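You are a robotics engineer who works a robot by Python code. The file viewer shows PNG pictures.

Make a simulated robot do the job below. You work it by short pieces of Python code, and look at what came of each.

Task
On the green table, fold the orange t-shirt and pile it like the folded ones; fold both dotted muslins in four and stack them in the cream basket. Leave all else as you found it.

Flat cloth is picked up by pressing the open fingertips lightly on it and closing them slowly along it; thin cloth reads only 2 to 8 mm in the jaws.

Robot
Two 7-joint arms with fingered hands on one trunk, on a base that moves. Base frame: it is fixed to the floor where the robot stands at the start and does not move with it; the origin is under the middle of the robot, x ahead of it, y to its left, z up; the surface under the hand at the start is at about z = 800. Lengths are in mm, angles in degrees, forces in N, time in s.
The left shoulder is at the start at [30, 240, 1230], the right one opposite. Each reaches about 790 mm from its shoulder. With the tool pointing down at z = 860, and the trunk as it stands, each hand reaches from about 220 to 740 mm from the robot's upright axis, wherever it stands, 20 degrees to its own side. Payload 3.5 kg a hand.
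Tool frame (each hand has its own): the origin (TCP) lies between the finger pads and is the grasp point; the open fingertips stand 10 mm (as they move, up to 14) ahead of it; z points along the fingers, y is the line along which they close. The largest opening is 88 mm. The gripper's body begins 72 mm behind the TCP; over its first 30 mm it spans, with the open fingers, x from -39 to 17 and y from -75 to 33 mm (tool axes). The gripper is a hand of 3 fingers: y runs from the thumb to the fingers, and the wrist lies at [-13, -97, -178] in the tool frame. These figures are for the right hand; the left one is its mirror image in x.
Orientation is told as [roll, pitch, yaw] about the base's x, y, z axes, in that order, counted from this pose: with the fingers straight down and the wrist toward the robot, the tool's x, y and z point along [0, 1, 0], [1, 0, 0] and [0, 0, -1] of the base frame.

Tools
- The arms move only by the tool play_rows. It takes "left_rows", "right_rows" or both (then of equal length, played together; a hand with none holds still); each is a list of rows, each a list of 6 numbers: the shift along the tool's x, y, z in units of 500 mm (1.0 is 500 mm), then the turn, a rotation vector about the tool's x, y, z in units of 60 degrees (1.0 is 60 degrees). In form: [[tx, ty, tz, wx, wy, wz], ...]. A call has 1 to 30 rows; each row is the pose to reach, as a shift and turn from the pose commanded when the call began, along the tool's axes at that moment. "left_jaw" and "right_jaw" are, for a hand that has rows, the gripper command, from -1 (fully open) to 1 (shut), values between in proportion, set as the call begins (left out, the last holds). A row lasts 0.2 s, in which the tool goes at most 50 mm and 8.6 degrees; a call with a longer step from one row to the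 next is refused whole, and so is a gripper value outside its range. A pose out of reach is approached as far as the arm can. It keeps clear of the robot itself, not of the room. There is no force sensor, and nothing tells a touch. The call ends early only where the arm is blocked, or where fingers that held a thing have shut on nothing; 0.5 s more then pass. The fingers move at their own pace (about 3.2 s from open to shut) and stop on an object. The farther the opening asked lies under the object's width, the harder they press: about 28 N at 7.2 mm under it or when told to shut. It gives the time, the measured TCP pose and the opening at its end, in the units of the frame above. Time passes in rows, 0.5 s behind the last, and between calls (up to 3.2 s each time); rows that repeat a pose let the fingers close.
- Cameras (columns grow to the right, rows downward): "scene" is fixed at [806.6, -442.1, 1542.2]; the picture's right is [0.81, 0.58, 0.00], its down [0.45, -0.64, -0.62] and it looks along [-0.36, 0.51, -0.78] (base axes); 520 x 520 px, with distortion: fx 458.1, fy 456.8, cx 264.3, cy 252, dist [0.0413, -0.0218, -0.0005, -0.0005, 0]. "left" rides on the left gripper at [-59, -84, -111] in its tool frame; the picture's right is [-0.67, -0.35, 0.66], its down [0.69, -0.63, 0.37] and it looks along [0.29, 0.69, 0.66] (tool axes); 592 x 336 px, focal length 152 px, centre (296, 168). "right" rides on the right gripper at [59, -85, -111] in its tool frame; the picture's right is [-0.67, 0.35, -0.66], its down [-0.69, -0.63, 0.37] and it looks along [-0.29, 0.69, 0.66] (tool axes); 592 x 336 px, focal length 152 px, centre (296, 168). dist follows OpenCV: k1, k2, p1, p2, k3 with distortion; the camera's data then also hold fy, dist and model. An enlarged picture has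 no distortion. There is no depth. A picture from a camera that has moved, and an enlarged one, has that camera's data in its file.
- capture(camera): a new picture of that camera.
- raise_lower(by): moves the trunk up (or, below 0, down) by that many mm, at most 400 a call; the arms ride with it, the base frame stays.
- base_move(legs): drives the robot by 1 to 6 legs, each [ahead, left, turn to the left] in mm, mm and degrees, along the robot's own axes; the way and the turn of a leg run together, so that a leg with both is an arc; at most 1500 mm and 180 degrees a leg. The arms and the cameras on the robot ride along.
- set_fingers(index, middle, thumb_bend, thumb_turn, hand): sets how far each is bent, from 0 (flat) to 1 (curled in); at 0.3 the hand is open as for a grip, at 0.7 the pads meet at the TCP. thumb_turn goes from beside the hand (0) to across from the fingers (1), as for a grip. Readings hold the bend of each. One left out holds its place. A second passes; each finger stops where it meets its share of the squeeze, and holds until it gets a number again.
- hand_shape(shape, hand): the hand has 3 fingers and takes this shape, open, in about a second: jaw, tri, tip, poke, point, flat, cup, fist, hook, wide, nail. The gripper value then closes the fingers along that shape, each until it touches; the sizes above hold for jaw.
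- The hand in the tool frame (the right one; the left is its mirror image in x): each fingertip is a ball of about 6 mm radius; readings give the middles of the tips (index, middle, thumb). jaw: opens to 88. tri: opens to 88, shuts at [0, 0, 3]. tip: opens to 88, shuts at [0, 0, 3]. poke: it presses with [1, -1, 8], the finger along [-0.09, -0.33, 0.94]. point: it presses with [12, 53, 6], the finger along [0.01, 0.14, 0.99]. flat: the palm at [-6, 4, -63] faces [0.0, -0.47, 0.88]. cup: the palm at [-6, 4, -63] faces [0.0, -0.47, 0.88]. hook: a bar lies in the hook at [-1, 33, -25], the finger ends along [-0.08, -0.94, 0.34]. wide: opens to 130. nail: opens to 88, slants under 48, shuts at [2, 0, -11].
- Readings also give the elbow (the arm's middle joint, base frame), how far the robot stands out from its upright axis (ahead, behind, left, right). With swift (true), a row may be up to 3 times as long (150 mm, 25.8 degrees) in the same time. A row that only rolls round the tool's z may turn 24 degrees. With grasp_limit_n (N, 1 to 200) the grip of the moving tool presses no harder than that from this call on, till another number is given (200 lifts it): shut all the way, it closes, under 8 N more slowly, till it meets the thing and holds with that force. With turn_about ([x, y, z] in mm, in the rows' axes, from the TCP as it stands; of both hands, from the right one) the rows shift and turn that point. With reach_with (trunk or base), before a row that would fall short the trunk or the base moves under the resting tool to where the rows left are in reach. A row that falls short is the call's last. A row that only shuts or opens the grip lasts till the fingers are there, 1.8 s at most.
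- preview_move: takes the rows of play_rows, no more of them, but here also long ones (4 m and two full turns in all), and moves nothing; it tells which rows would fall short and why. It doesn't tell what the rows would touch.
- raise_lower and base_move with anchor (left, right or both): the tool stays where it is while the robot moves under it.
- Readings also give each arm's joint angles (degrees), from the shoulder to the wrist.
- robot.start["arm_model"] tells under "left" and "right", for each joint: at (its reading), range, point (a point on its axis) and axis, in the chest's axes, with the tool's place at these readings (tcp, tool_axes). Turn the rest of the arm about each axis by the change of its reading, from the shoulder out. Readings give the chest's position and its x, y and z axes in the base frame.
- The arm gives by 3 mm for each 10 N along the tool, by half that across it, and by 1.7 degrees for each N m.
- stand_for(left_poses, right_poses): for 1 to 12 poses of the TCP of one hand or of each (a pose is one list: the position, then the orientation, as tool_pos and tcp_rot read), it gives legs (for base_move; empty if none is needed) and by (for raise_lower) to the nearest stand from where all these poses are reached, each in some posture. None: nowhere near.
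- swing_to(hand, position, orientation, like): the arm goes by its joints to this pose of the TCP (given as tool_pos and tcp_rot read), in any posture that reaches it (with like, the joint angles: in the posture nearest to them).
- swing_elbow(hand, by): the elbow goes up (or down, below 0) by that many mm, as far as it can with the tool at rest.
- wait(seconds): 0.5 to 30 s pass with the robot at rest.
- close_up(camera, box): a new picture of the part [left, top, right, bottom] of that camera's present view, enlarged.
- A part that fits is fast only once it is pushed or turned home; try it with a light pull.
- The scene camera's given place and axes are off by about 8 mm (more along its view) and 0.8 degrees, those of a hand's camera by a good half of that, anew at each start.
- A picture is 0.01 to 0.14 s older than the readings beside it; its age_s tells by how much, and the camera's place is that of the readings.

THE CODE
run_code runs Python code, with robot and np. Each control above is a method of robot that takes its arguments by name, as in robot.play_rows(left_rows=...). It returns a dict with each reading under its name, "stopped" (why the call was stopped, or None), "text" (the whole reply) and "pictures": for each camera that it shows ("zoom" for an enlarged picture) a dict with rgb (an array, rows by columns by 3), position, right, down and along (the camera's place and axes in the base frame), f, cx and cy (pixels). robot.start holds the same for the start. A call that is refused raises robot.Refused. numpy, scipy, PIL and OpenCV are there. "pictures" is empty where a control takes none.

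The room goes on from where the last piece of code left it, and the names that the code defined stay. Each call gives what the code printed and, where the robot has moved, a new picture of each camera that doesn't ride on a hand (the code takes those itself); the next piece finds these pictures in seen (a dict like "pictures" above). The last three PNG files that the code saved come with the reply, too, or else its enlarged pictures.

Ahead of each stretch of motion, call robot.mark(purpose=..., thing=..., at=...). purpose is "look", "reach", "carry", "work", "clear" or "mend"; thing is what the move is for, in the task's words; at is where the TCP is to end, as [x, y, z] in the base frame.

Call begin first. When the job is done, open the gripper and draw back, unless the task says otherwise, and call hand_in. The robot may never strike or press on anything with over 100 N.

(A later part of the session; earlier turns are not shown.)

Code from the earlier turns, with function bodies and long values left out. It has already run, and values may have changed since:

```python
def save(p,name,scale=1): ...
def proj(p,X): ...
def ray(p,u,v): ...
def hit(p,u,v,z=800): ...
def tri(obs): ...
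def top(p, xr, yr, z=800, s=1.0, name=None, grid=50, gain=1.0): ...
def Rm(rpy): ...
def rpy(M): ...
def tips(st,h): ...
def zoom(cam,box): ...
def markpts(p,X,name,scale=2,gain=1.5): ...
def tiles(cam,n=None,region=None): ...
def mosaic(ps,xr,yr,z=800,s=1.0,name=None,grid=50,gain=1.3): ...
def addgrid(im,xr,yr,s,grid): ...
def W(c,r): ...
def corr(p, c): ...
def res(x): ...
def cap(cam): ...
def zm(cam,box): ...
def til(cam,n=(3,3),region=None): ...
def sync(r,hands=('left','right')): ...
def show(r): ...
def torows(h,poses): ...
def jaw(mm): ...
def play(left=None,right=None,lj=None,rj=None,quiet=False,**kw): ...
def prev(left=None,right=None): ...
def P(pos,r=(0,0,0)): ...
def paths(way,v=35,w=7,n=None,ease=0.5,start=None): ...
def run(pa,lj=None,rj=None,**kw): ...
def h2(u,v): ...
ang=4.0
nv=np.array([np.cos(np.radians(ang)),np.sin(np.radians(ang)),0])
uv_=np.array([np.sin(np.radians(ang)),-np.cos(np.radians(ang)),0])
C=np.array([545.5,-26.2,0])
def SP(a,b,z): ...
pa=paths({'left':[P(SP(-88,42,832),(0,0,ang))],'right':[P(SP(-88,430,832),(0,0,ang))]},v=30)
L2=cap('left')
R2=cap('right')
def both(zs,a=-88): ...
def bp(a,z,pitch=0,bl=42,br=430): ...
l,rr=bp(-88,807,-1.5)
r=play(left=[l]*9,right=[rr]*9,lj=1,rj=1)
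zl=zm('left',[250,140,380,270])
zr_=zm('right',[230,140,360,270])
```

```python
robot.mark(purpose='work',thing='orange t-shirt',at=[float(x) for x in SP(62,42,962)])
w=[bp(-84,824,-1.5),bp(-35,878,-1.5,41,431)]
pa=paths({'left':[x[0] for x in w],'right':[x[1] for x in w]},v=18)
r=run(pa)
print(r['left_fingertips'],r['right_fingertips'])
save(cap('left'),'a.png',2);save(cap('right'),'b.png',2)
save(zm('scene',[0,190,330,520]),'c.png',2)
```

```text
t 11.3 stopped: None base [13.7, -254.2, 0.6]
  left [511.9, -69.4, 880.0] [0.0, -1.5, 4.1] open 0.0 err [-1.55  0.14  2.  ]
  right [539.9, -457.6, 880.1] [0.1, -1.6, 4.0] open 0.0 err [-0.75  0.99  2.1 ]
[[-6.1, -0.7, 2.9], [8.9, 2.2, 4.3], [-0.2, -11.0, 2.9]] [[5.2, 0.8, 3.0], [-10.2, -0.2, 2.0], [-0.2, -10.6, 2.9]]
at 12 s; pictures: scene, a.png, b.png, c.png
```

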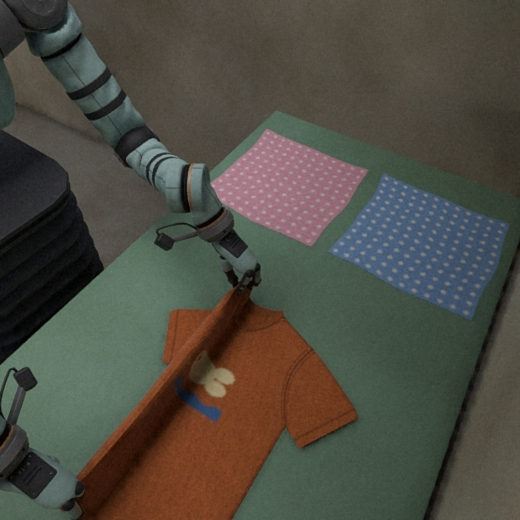

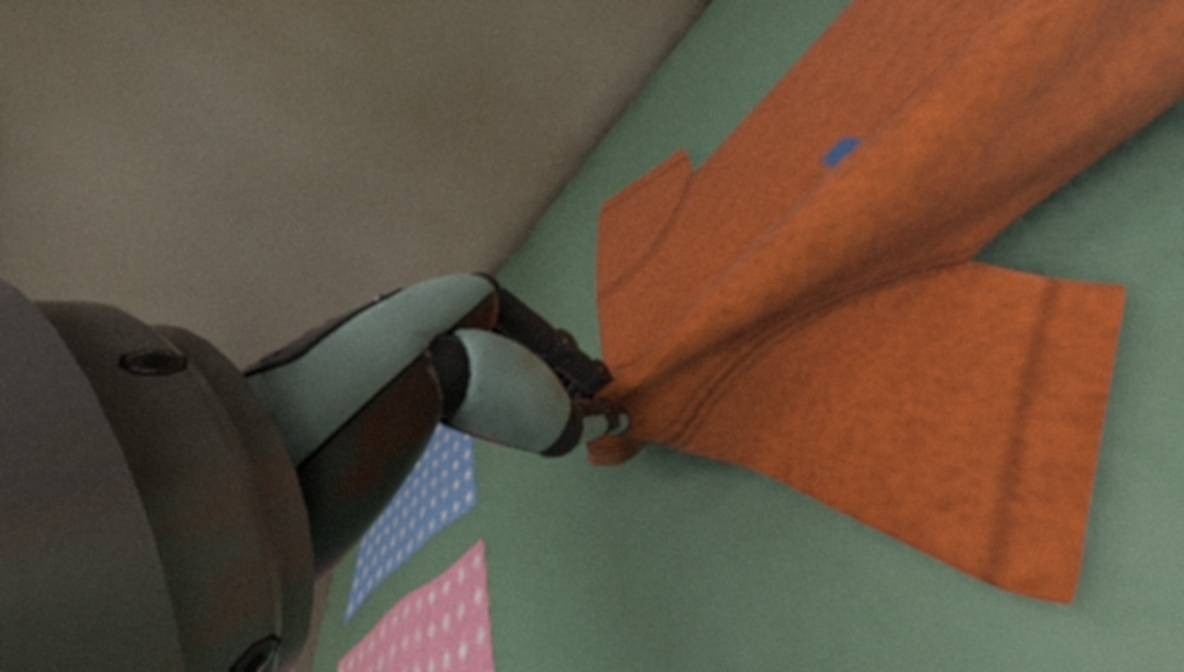

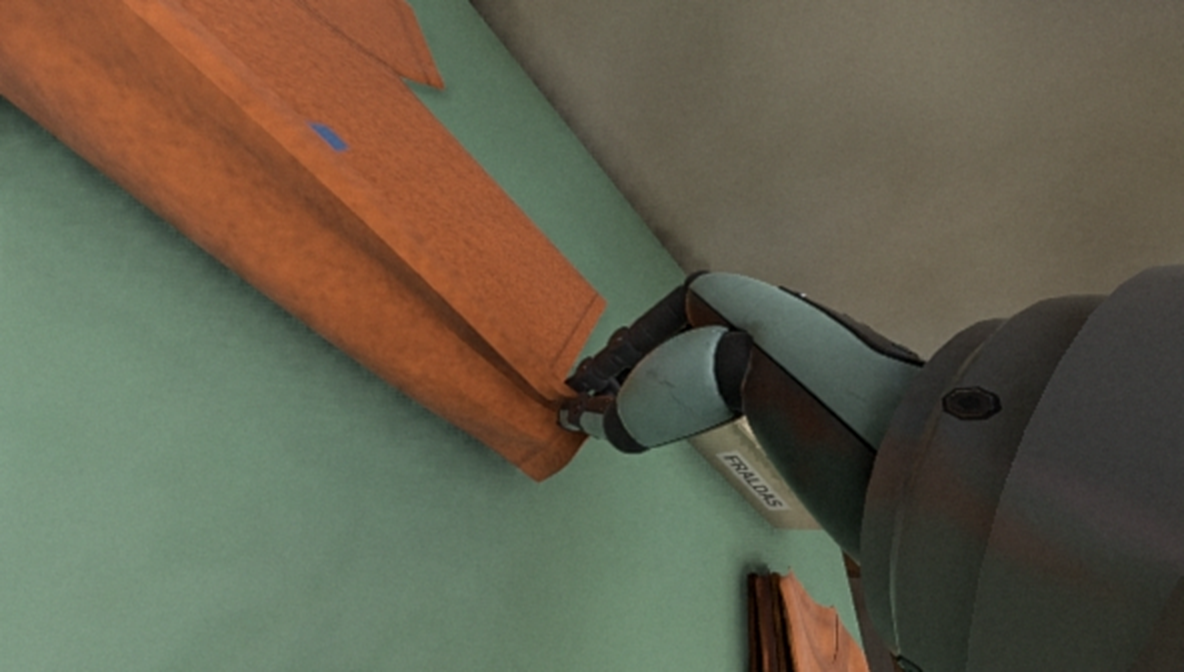

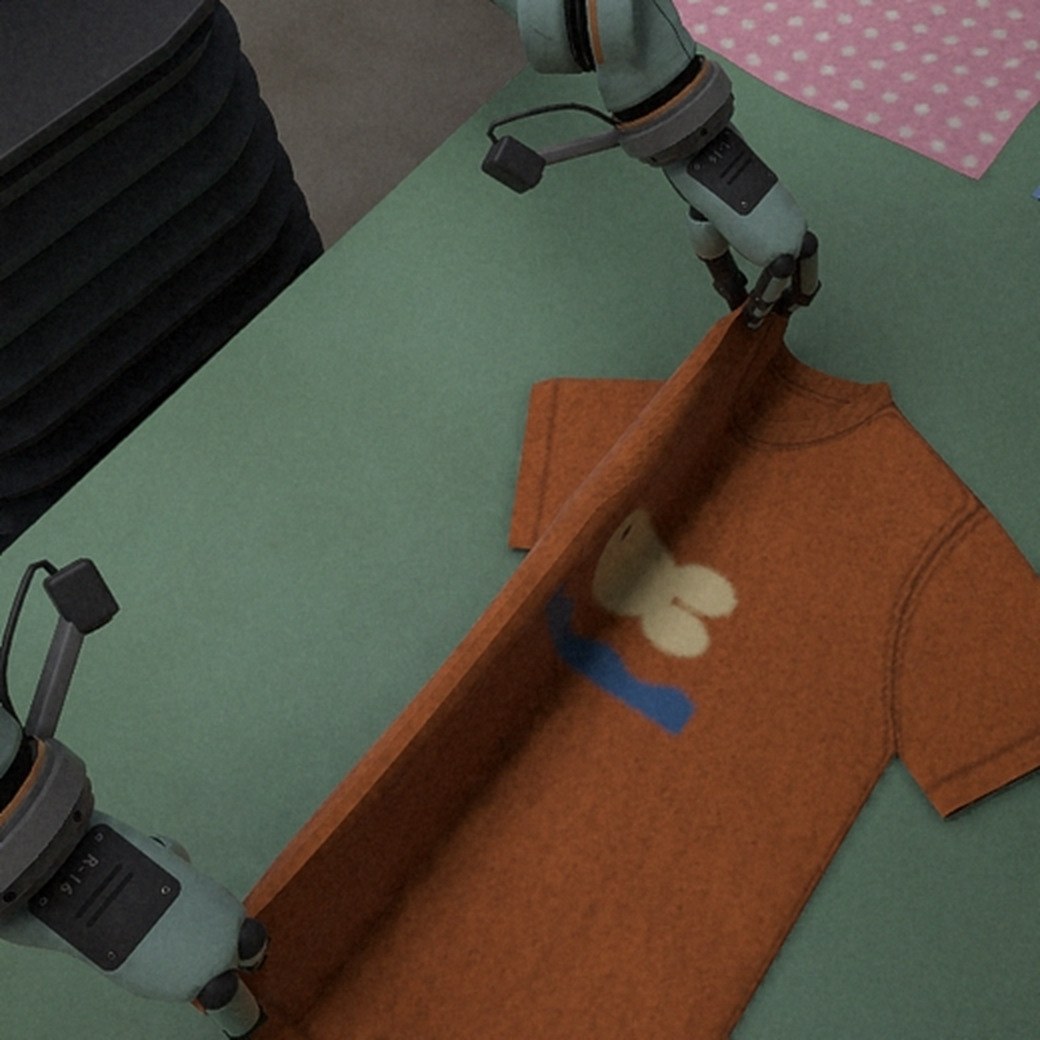

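```python
w=[bp(60,972,-1.5,41,431)]
pa=paths({'left':[x[0] for x in w],'right':[x[1] for x in w]},v=22)
r=run(pa)
save(cap('left'),'a.png',2);save(cap('right'),'b.png',2)
save(zm('scene',[0,190,330,520]),'c.png',2)
```

```text
t 13.9 stopped: None base [13.7, -254.2, 0.6]
  left [607.6, -62.9, 973.6] [0.0, -1.5, 4.1] open 0.0 err [-0.61  0.01  1.6 ]
  right [634.7, -451.2, 973.8] [0.1, -1.6, 4.0] open 0.0 err [-0.72  0.76  1.8 ]
at 15 s; pictures: scene, a.png, b.png, c.png
```

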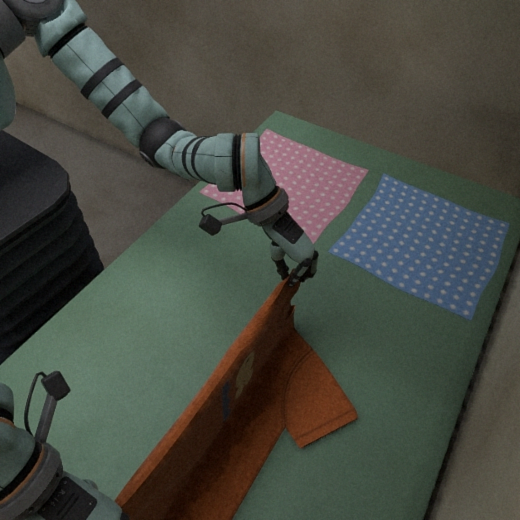

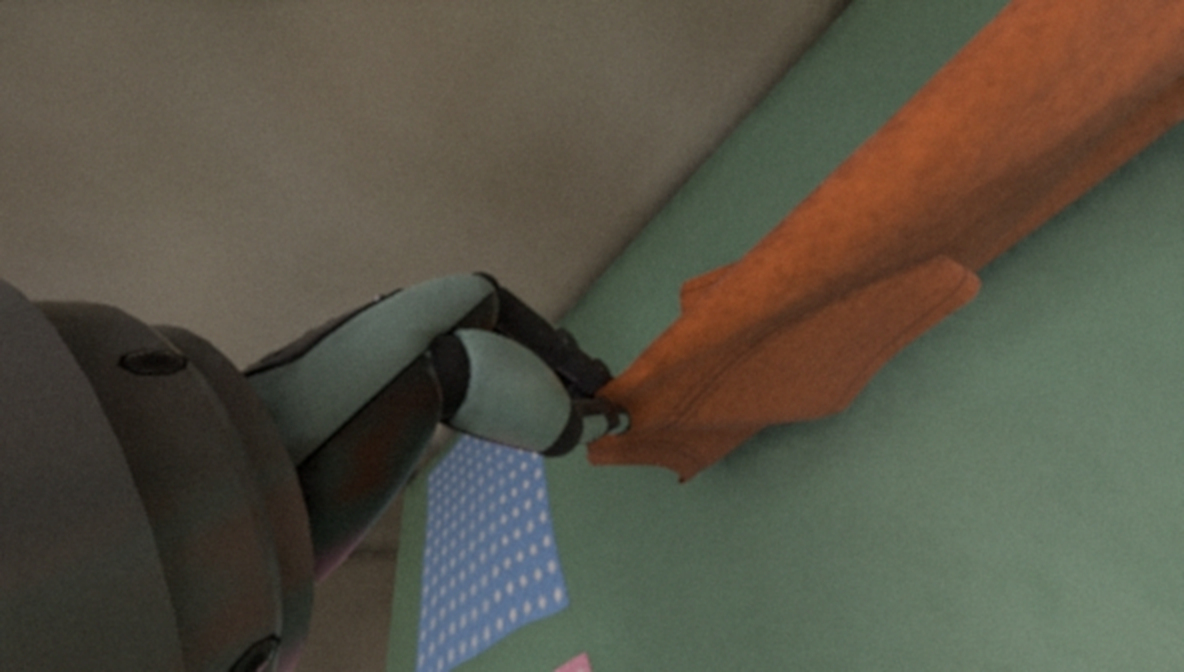

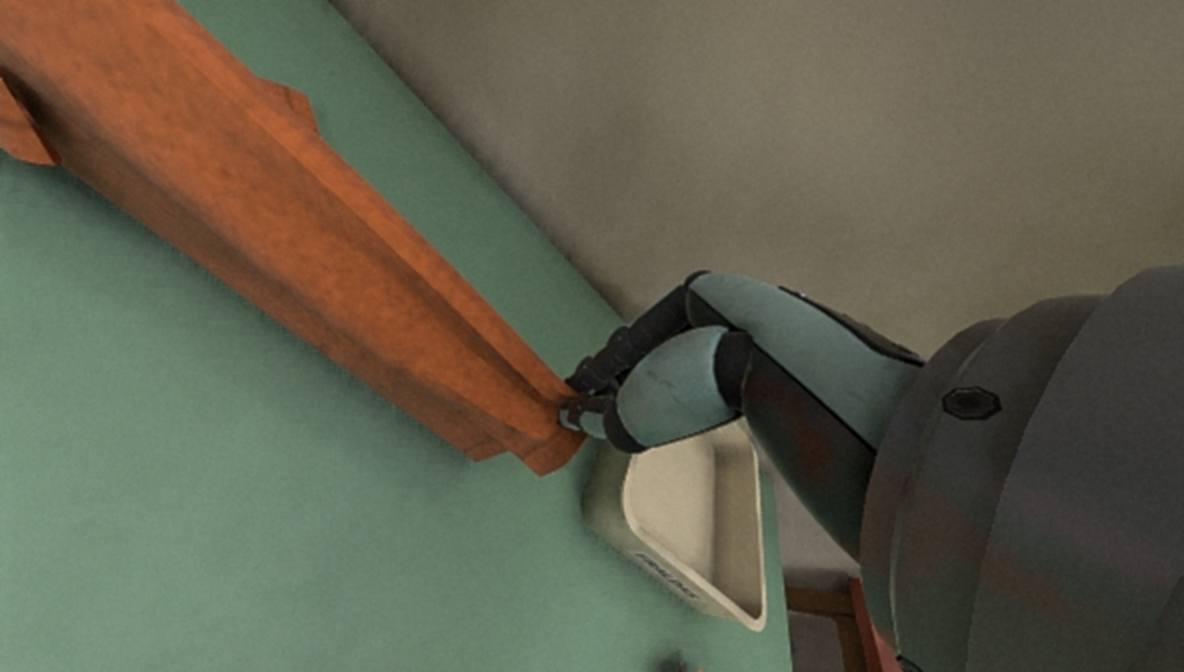

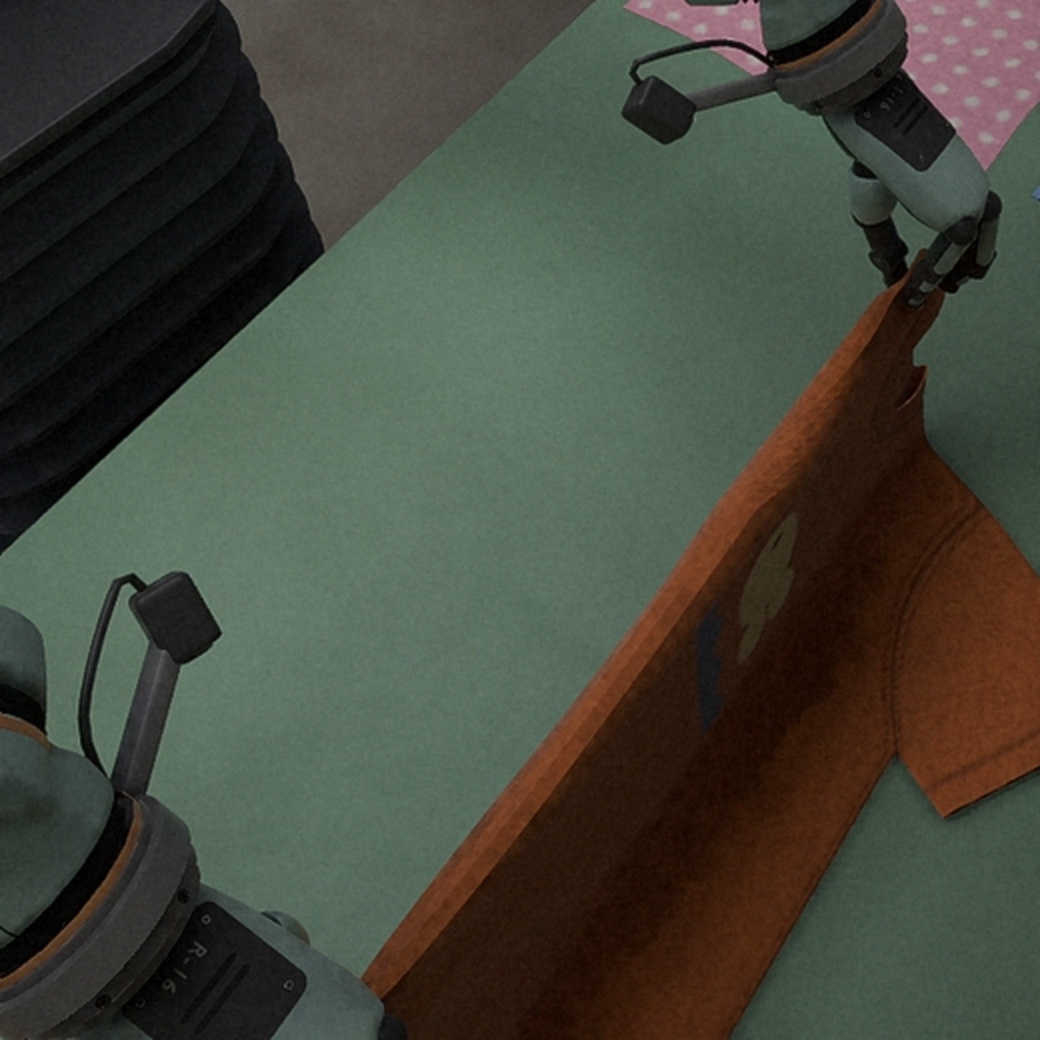

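```python
L3=cap('left');R3=cap('right')
def toab(X): d=np.asarray(X)-C;return np.array([d@nv,d@uv_,X[2]])
X,e=tri([(L3,*h2(980,285)),(R3,*h2(58,165))]);print(toab(X),e)
for z in(801,815,830):print(toab(hit(L3,*h2(840,412),z)))
print(toab(hit(R3,*h2(472,461),803)))
zl=zm('left',[300,90,520,260]);save(zl,'a.png',2)
zb3=zm('right',[270,190,410,336]);save(zb3,'b.png',2)
zr3=zm('right',[0,0,160,120]);save(zr3,'c.png',2)
```

```text
[ 35.54 202.62 870.15] [np.float64(2.374559520702312), np.float64(2.3745595207020758)]
[ 38.01 121.08 801.  ]
[ 34.9  119.86 815.  ]
[ 31.57 118.55 830.  ]
[ 60.38 449.57 803.  ]
at 15 s; pictures: a.png, b.png, c.png
```

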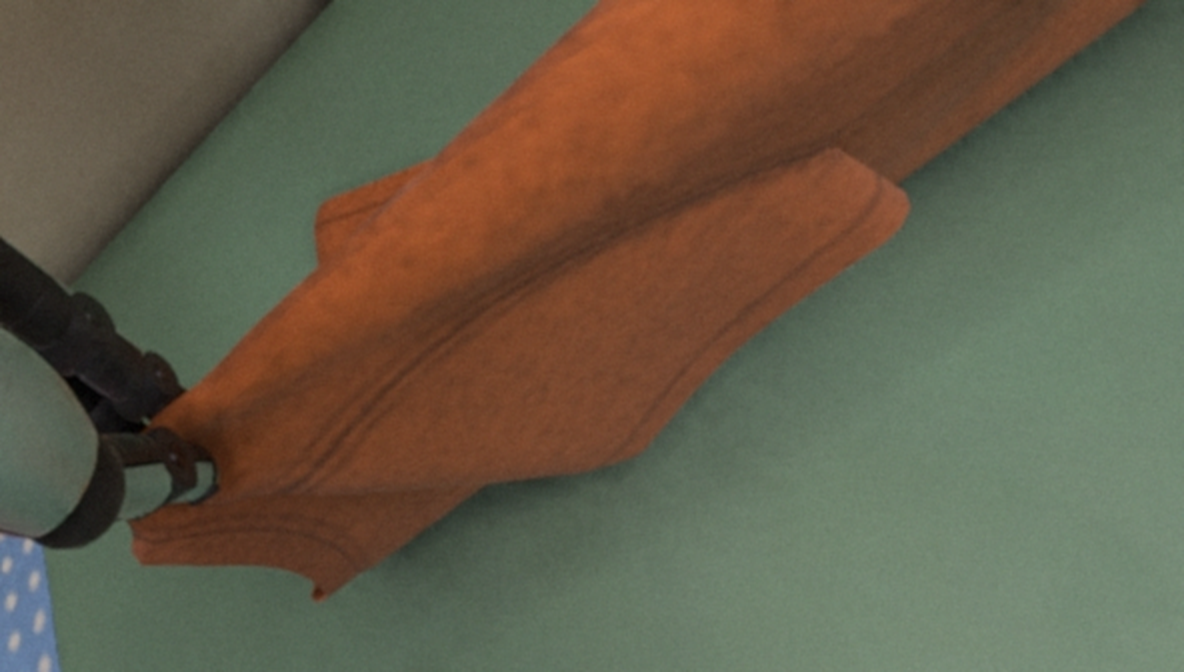

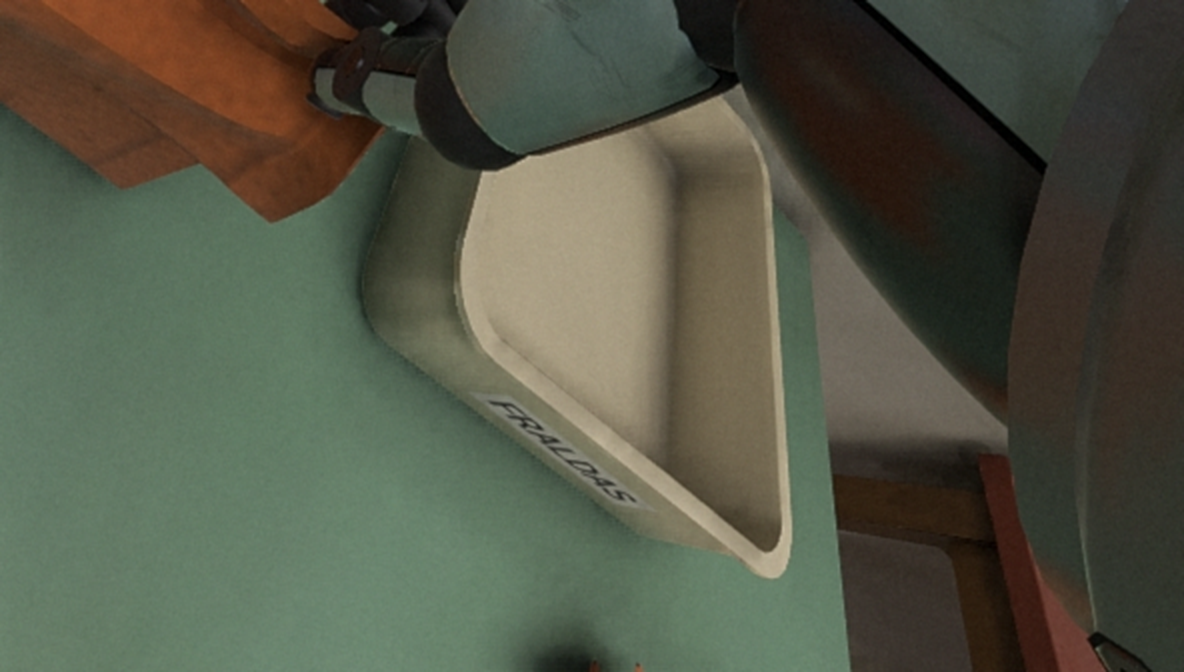

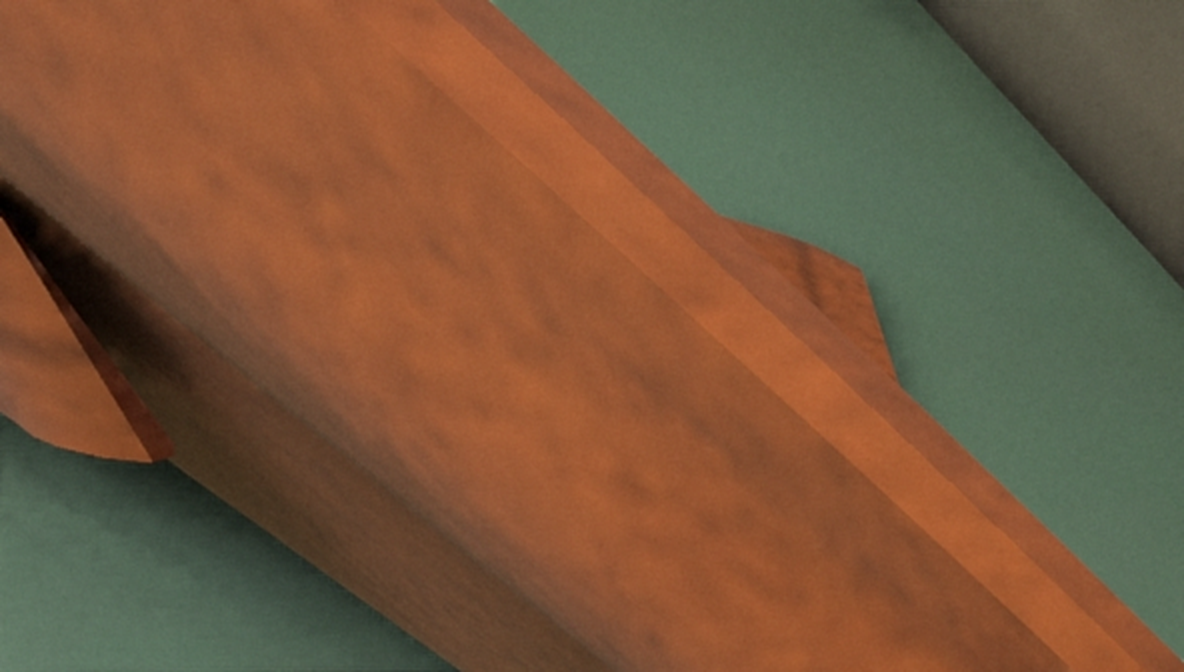

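```python
robot.mark(purpose='work',thing='orange t-shirt',at=[float(x) for x in SP(-150,42,820)])
w=[bp(48,957,-2,41,431),bp(0,935,-7,41,431),bp(-70,882,-14,41,431),bp(-125,835,-19,41,431),bp(-150,820,-20,41,431)]
pa=paths({'left':[x[0] for x in w],'right':[x[1] for x in w]},v=18)
print(len(pa['left']),prev(**pa))
r=run(pa)
save(cap('left'),'a.png',2);save(cap('right'),'b.png',2)
save(zm('scene',[0,190,330,520]),'c.png',2)
```

```text
18 every row is in reach
left fingertips at the last pose, as now bent (base frame): [[399.0, -83.0, 818.0], [400.0, -68.0, 818.0], [388.0, -78.0, 815.0]]
right fingertips at the last pose, as now bent (base frame): [[426.0, -461.0, 819.0], [427.0, -476.0, 820.0], [416.0, -467.0, 815.0]]
t 18.9 stopped: None base [13.7, -254.2, 0.6]
  left [396.9, -77.6, 821.0] [-0.1, -20.0, 4.1] open 0.0 err [-1.83 -0.04  1.  ]
  right [424.6, -465.9, 821.8] [0.0, -19.6, 3.9] open 0.0 err [-1.33  0.71  1.8 ]
at 19 s; pictures: scene, a.png, b.png, c.png
```

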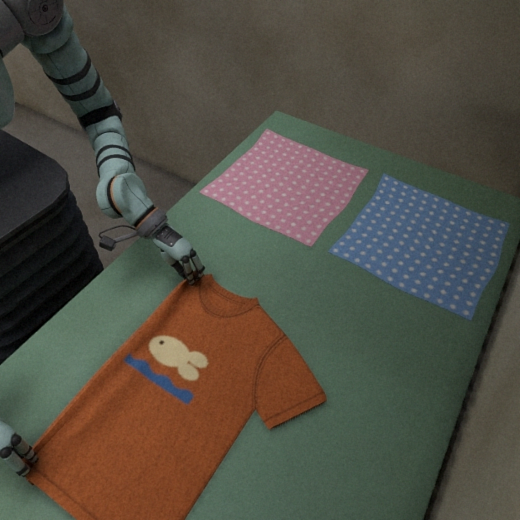

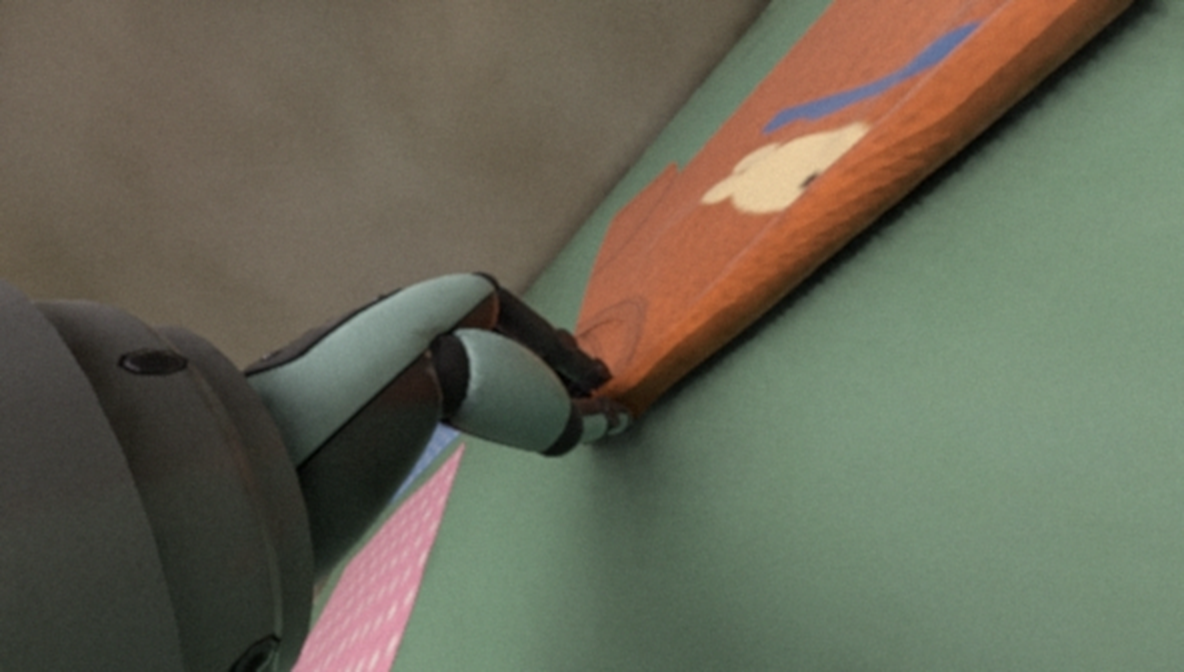

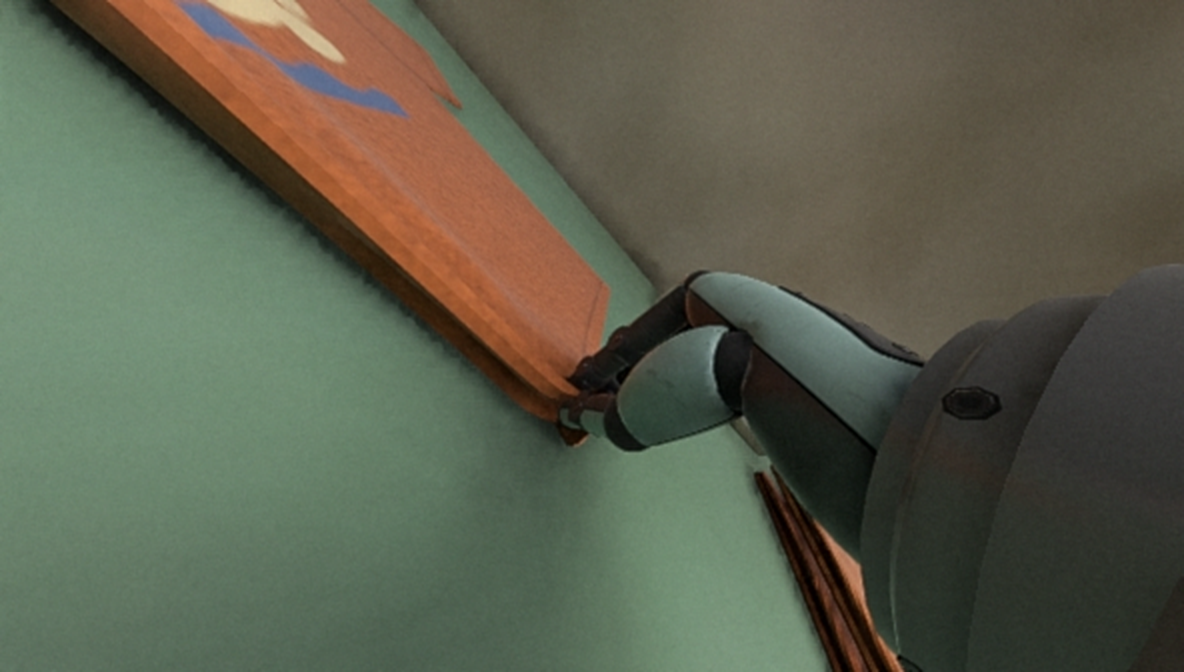

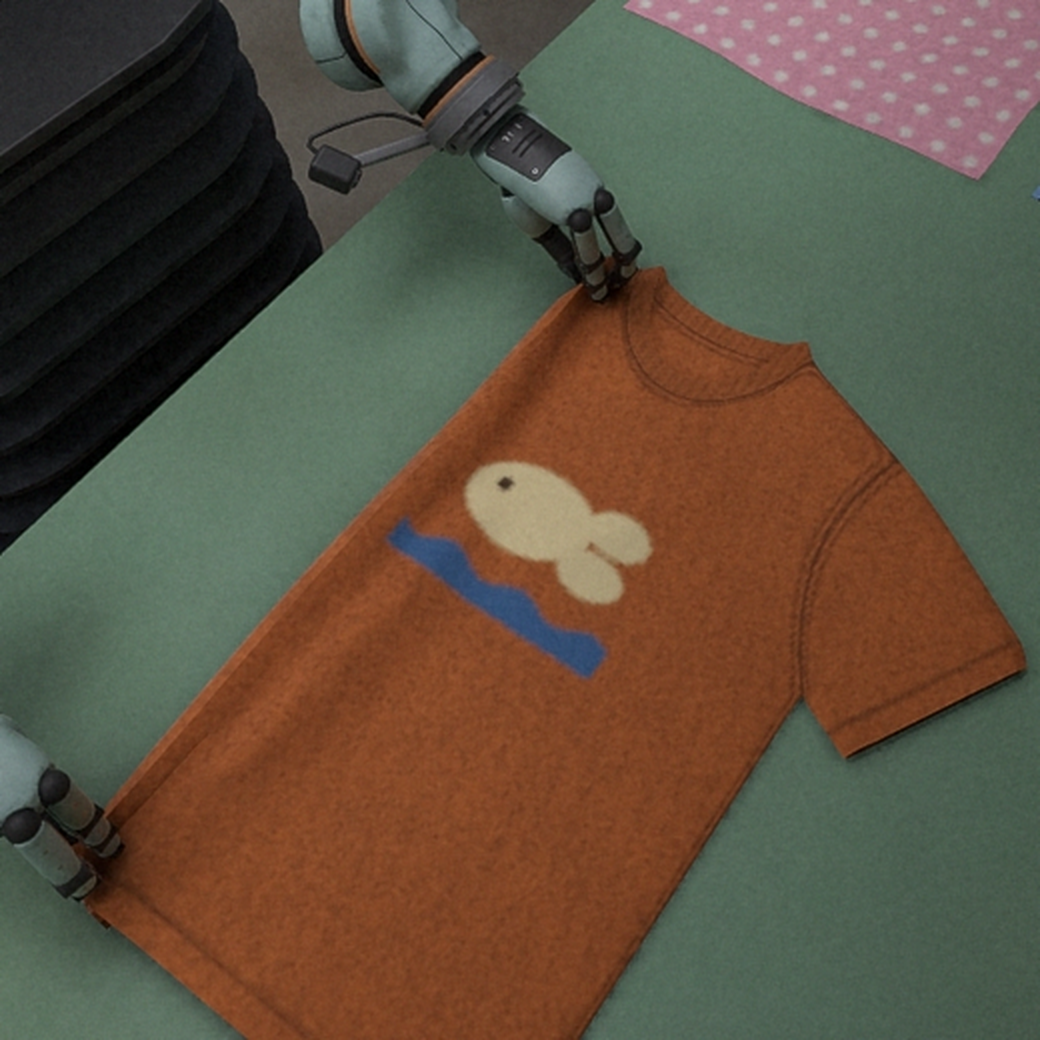

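```python
robot.mark(purpose='clear',thing='orange t-shirt',at=[float(x) for x in SP(-155,42,860)])
w=[bp(-150,z,-20,41,431) for z in(820,820,820.5,821,822)]+[bp(-152,830,-19,41,431),bp(-155,846,-16,41,431),bp(-150,866,-13,41,431)]
r=play(left=[x[0] for x in w],right=[x[1] for x in w],lj=jaw(44),rj=jaw(44))
robot.mark(purpose='reach',thing='orange t-shirt',at=[float(x) for x in SP(0,42,808)])
w=[bp(-80,875,-7),bp(0,840,-1.5)]
pa=paths({'left':[x[0] for x in w],'right':[x[1] for x in w]},v=32)
r=run(pa)
T=til('scene',(3,3),[0,220,400,520])
mosaic(T,(300,800),(-560,40),z=808,s=2.2,name='a.png',grid=20)
save(cap('left'),'b.png',2);save(cap('right'),'c.png',2)
```

```text
t 21.9 stopped: None base [13.7, -254.2, 0.6]
  left [398.3, -77.3, 867.0] [0.0, -12.9, 4.0] open 44.1 err [-0.43  0.26  1.  ]
  right [425.6, -466.1, 867.0] [-0.2, -13.0, 3.9] open 44.7 err [-0.33  0.51  1.  ]
t 23.6 stopped: None base [13.7, -254.2, 0.6]
  left [547.6, -67.2, 841.1] [-0.1, -1.1, 3.9] open 44.1 err [-0.83  0.9   1.1 ]
  right [575.2, -454.2, 841.4] [0.1, -1.5, 3.9] open 44.7 err [-0.3   0.95  1.4 ]
at 24 s; pictures: scene, a.png, b.png, c.png
```

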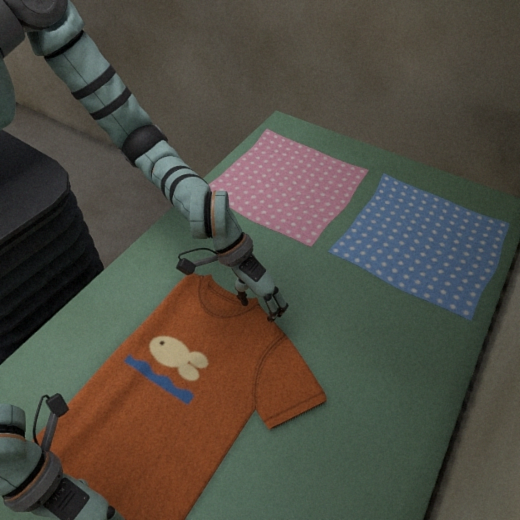

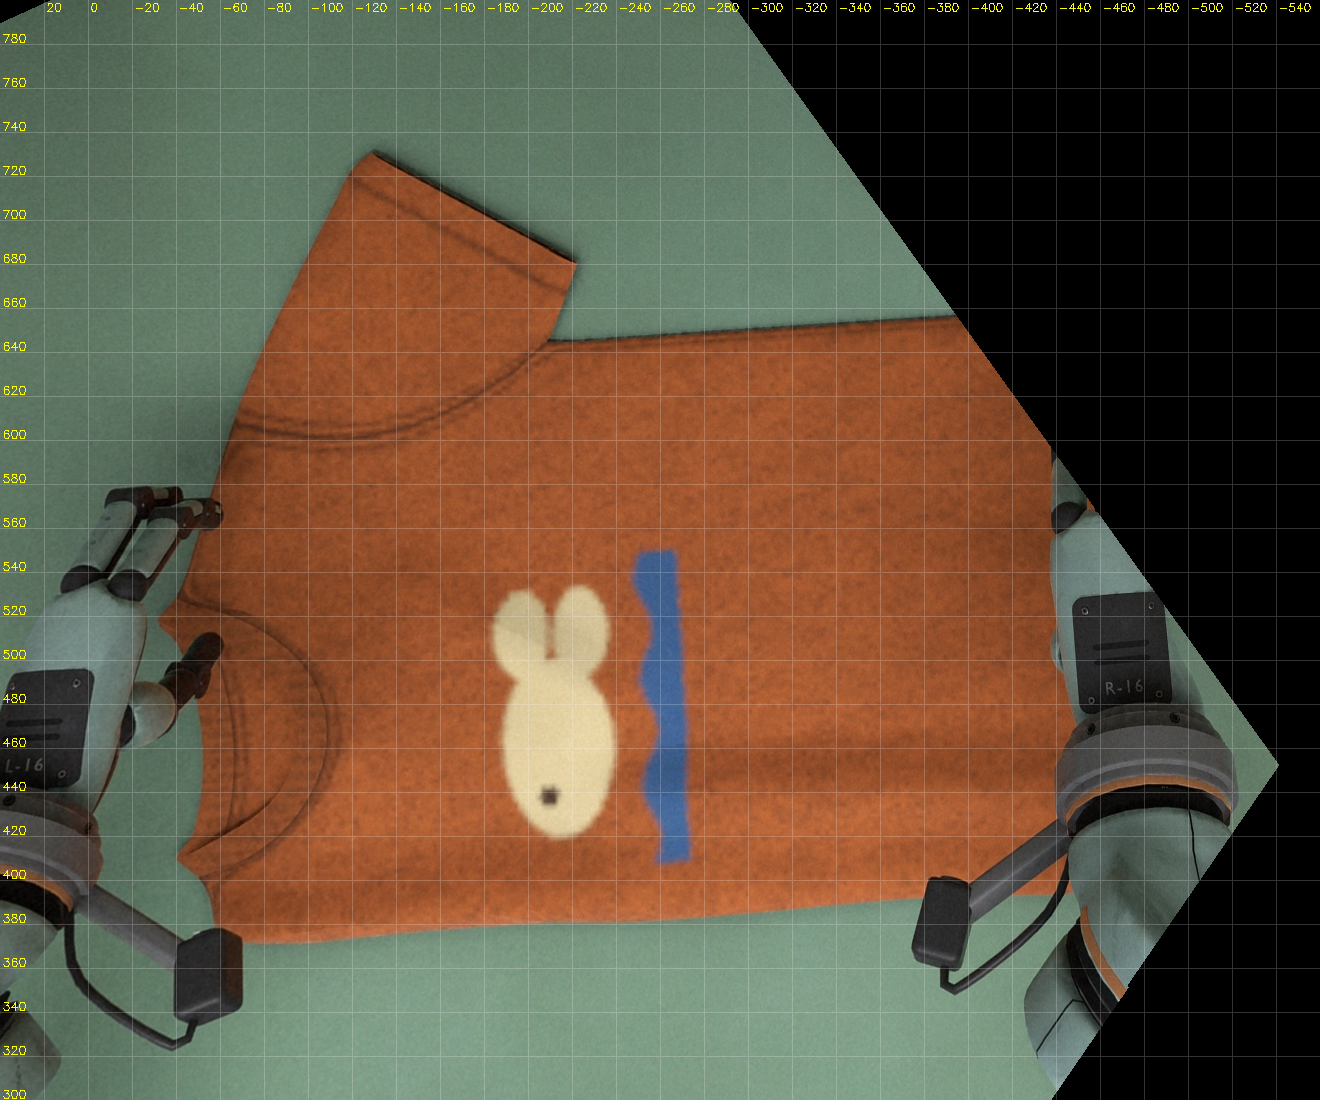

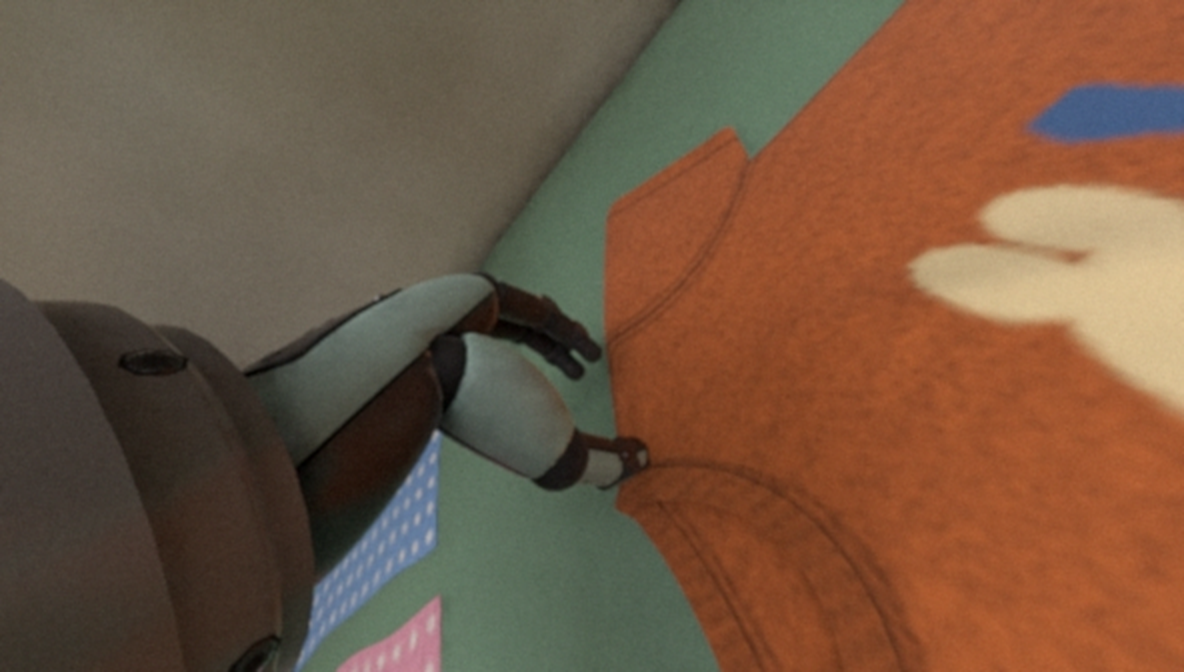

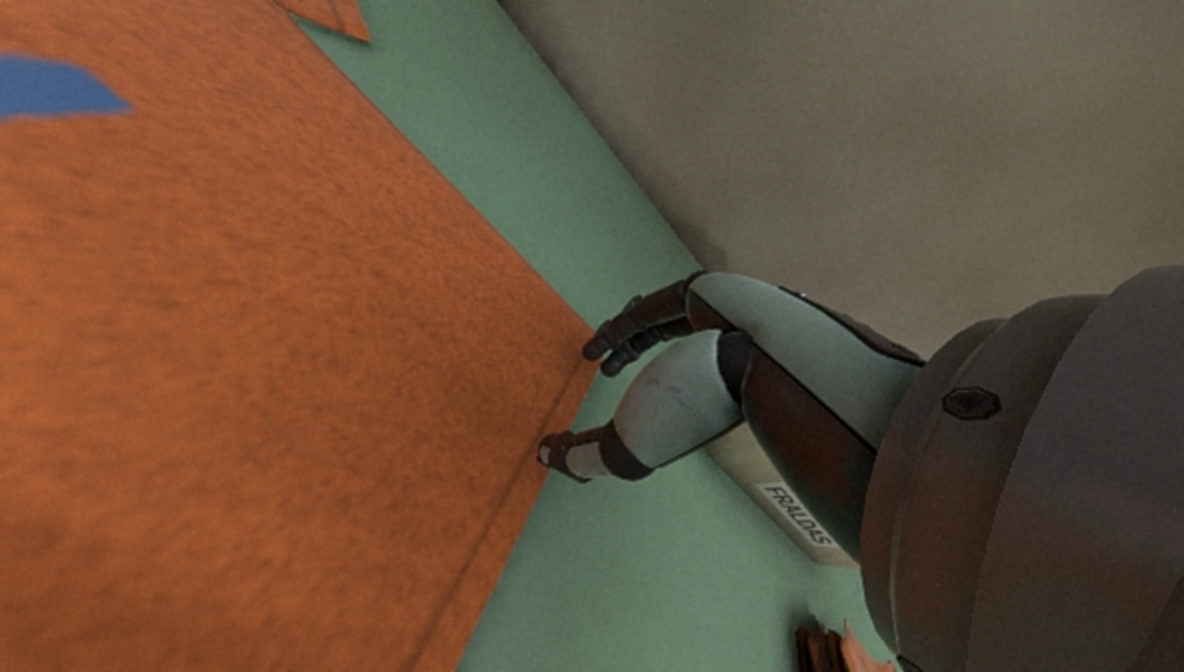

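```python
w=[bp(3,z,-1.5,46,430) for z in(826,815,809,807)]
r=play(left=[x[0] for x in w],right=[x[1] for x in w])
l,rr=w[-1]
r=play(left=[l]*8,right=[rr]*8,lj=1,rj=1)
robot.mark(purpose='work',thing='orange t-shirt',at=[float(x) for x in SP(-140,46,975)])
w=[bp(2,824,-1.5,46,430),bp(-42,878,0,45,431)]
pa=paths({'left':[x[0] for x in w],'right':[x[1] for x in w]},v=18)
r=run(pa)
print(r['left_fingertips'],r['right_fingertips'])
save(cap('left'),'a.png',2);save(cap('right'),'b.png',2)
save(zm('scene',[0,190,330,520]),'c.png',2)
```

```text
t 24.9 stopped: None base [13.7, -254.2, 0.6]
  left [550.3, -71.8, 811.2] [-0.1, -1.2, 3.9] open 44.3 err [-1.4   0.08  4.2 ]
  right [577.4, -453.7, 811.9] [0.2, -1.5, 4.0] open 44.7 err [-1.09  1.24  4.9 ]
t 28.8 stopped: None base [13.7, -254.2, 0.6]
  left [550.3, -72.1, 811.2] [-0.1, -1.4, 3.9] open 0.0 err [-1.4  -0.22  4.2 ]
  right [577.6, -453.5, 812.3] [0.1, -1.7, 4.0] open 0.0 err [-0.89  1.44  5.3 ]
t 30.5 stopped: None base [13.7, -254.2, 0.6]
  left [505.9, -74.0, 879.3] [0.1, 0.0, 3.9] open 0.0 err [-0.84  0.02  1.3 ]
  right [532.9, -458.1, 879.6] [-0.1, -0.2, 3.9] open 0.0 err [-0.77  0.98  1.6 ]
[[-4.8, -0.1, 3.0], [10.2, 2.0, 2.8], [-0.5, -11.7, 3.5]] [[4.5, 1.6, 2.9], [-8.7, 1.4, 4.0], [-0.4, -13.1, 2.8]]
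at 31 s; pictures: scene, a.png, b.png, c.png
```

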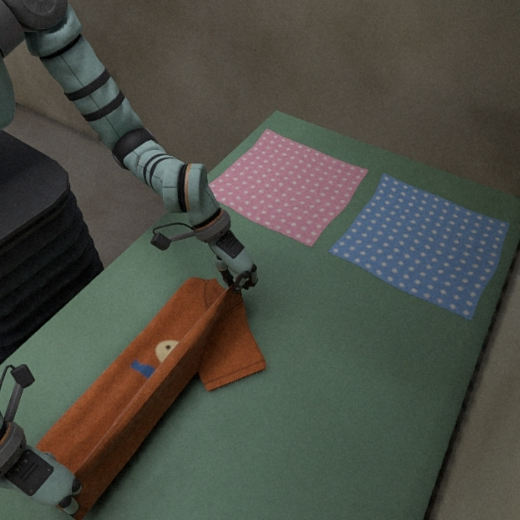

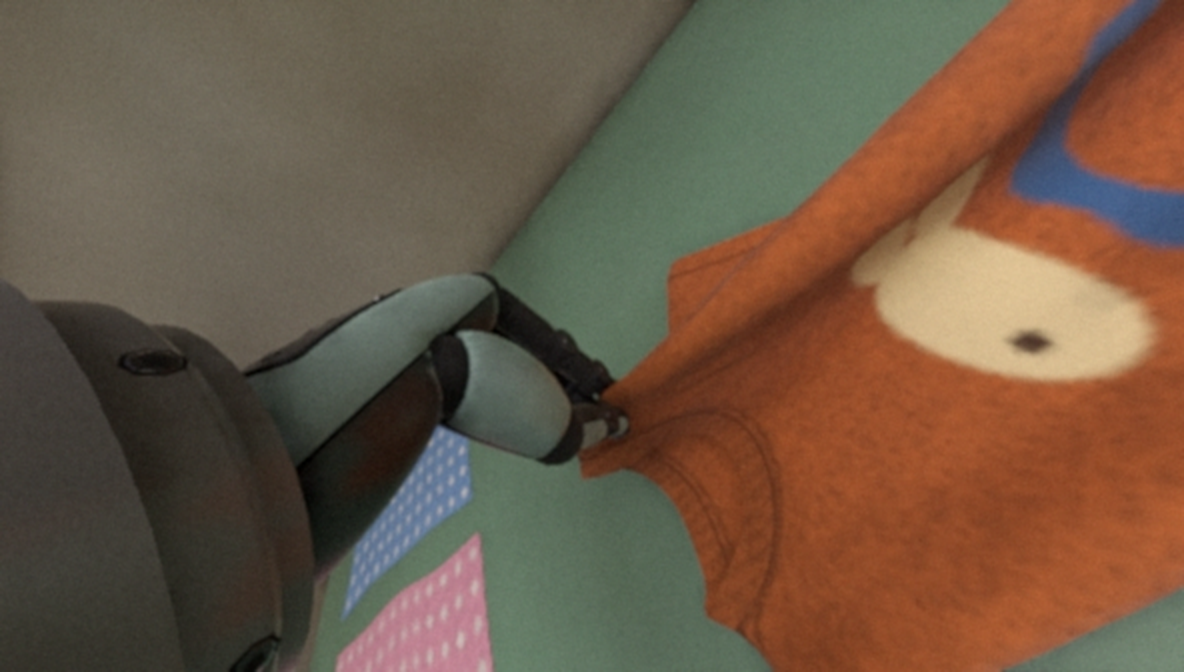

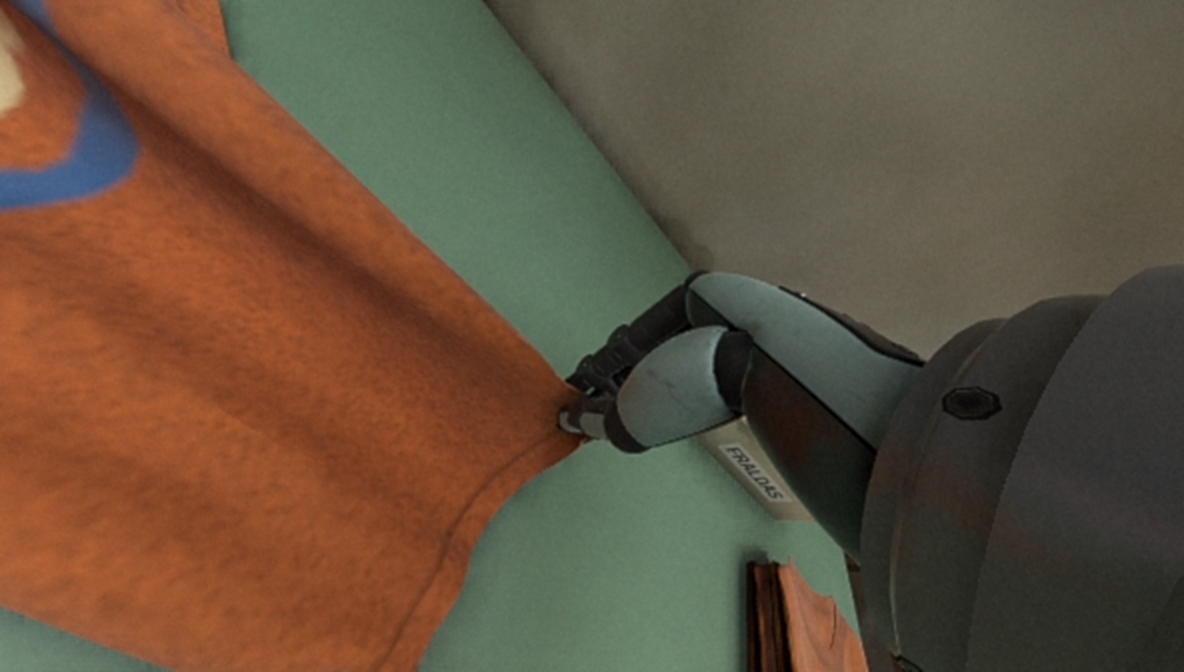

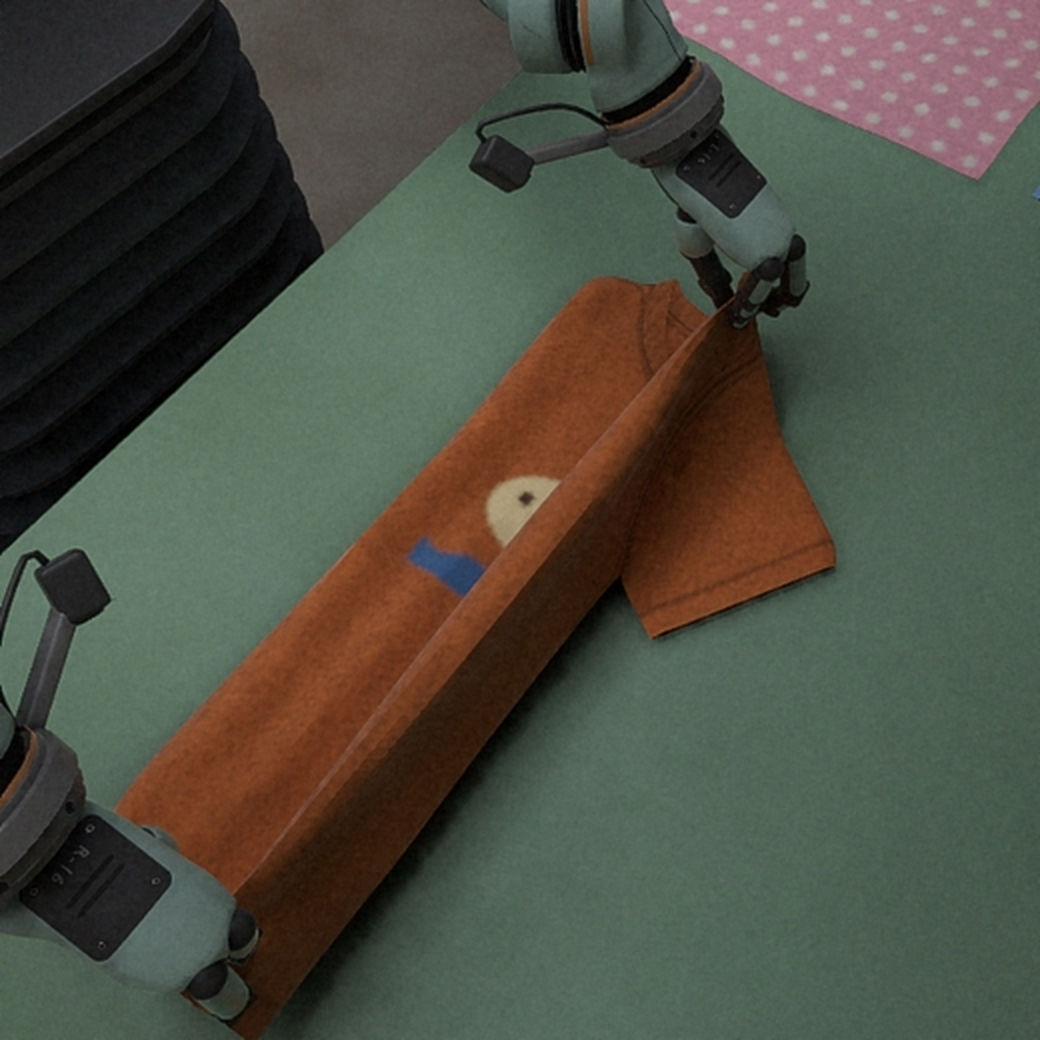

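```python
w=[bp(-72,920,0,45,431),bp(-108,952,0,45,431),bp(-140,968,0,45,431)]
pa=paths({'left':[x[0] for x in w],'right':[x[1] for x in w]},v=18)
r=run(pa)
L4=cap('left');R4=cap('right');save(L4,'a.png',2);save(R4,'b.png',2)
z4=zm('scene',[0,190,330,520]);save(z4,'c.png',2)
```

```text
t 33.3 stopped: None base [13.7, -254.2, 0.6]
  left [407.9, -80.3, 969.2] [0.2, 0.0, 3.9] open 0.0 err [-1.08  0.56  1.2 ]
  right [435.3, -464.9, 969.6] [-0.1, -0.1, 3.9] open 0.0 err [-0.61  1.02  1.6 ]
at 34 s; pictures: scene, a.png, b.png, c.png
```

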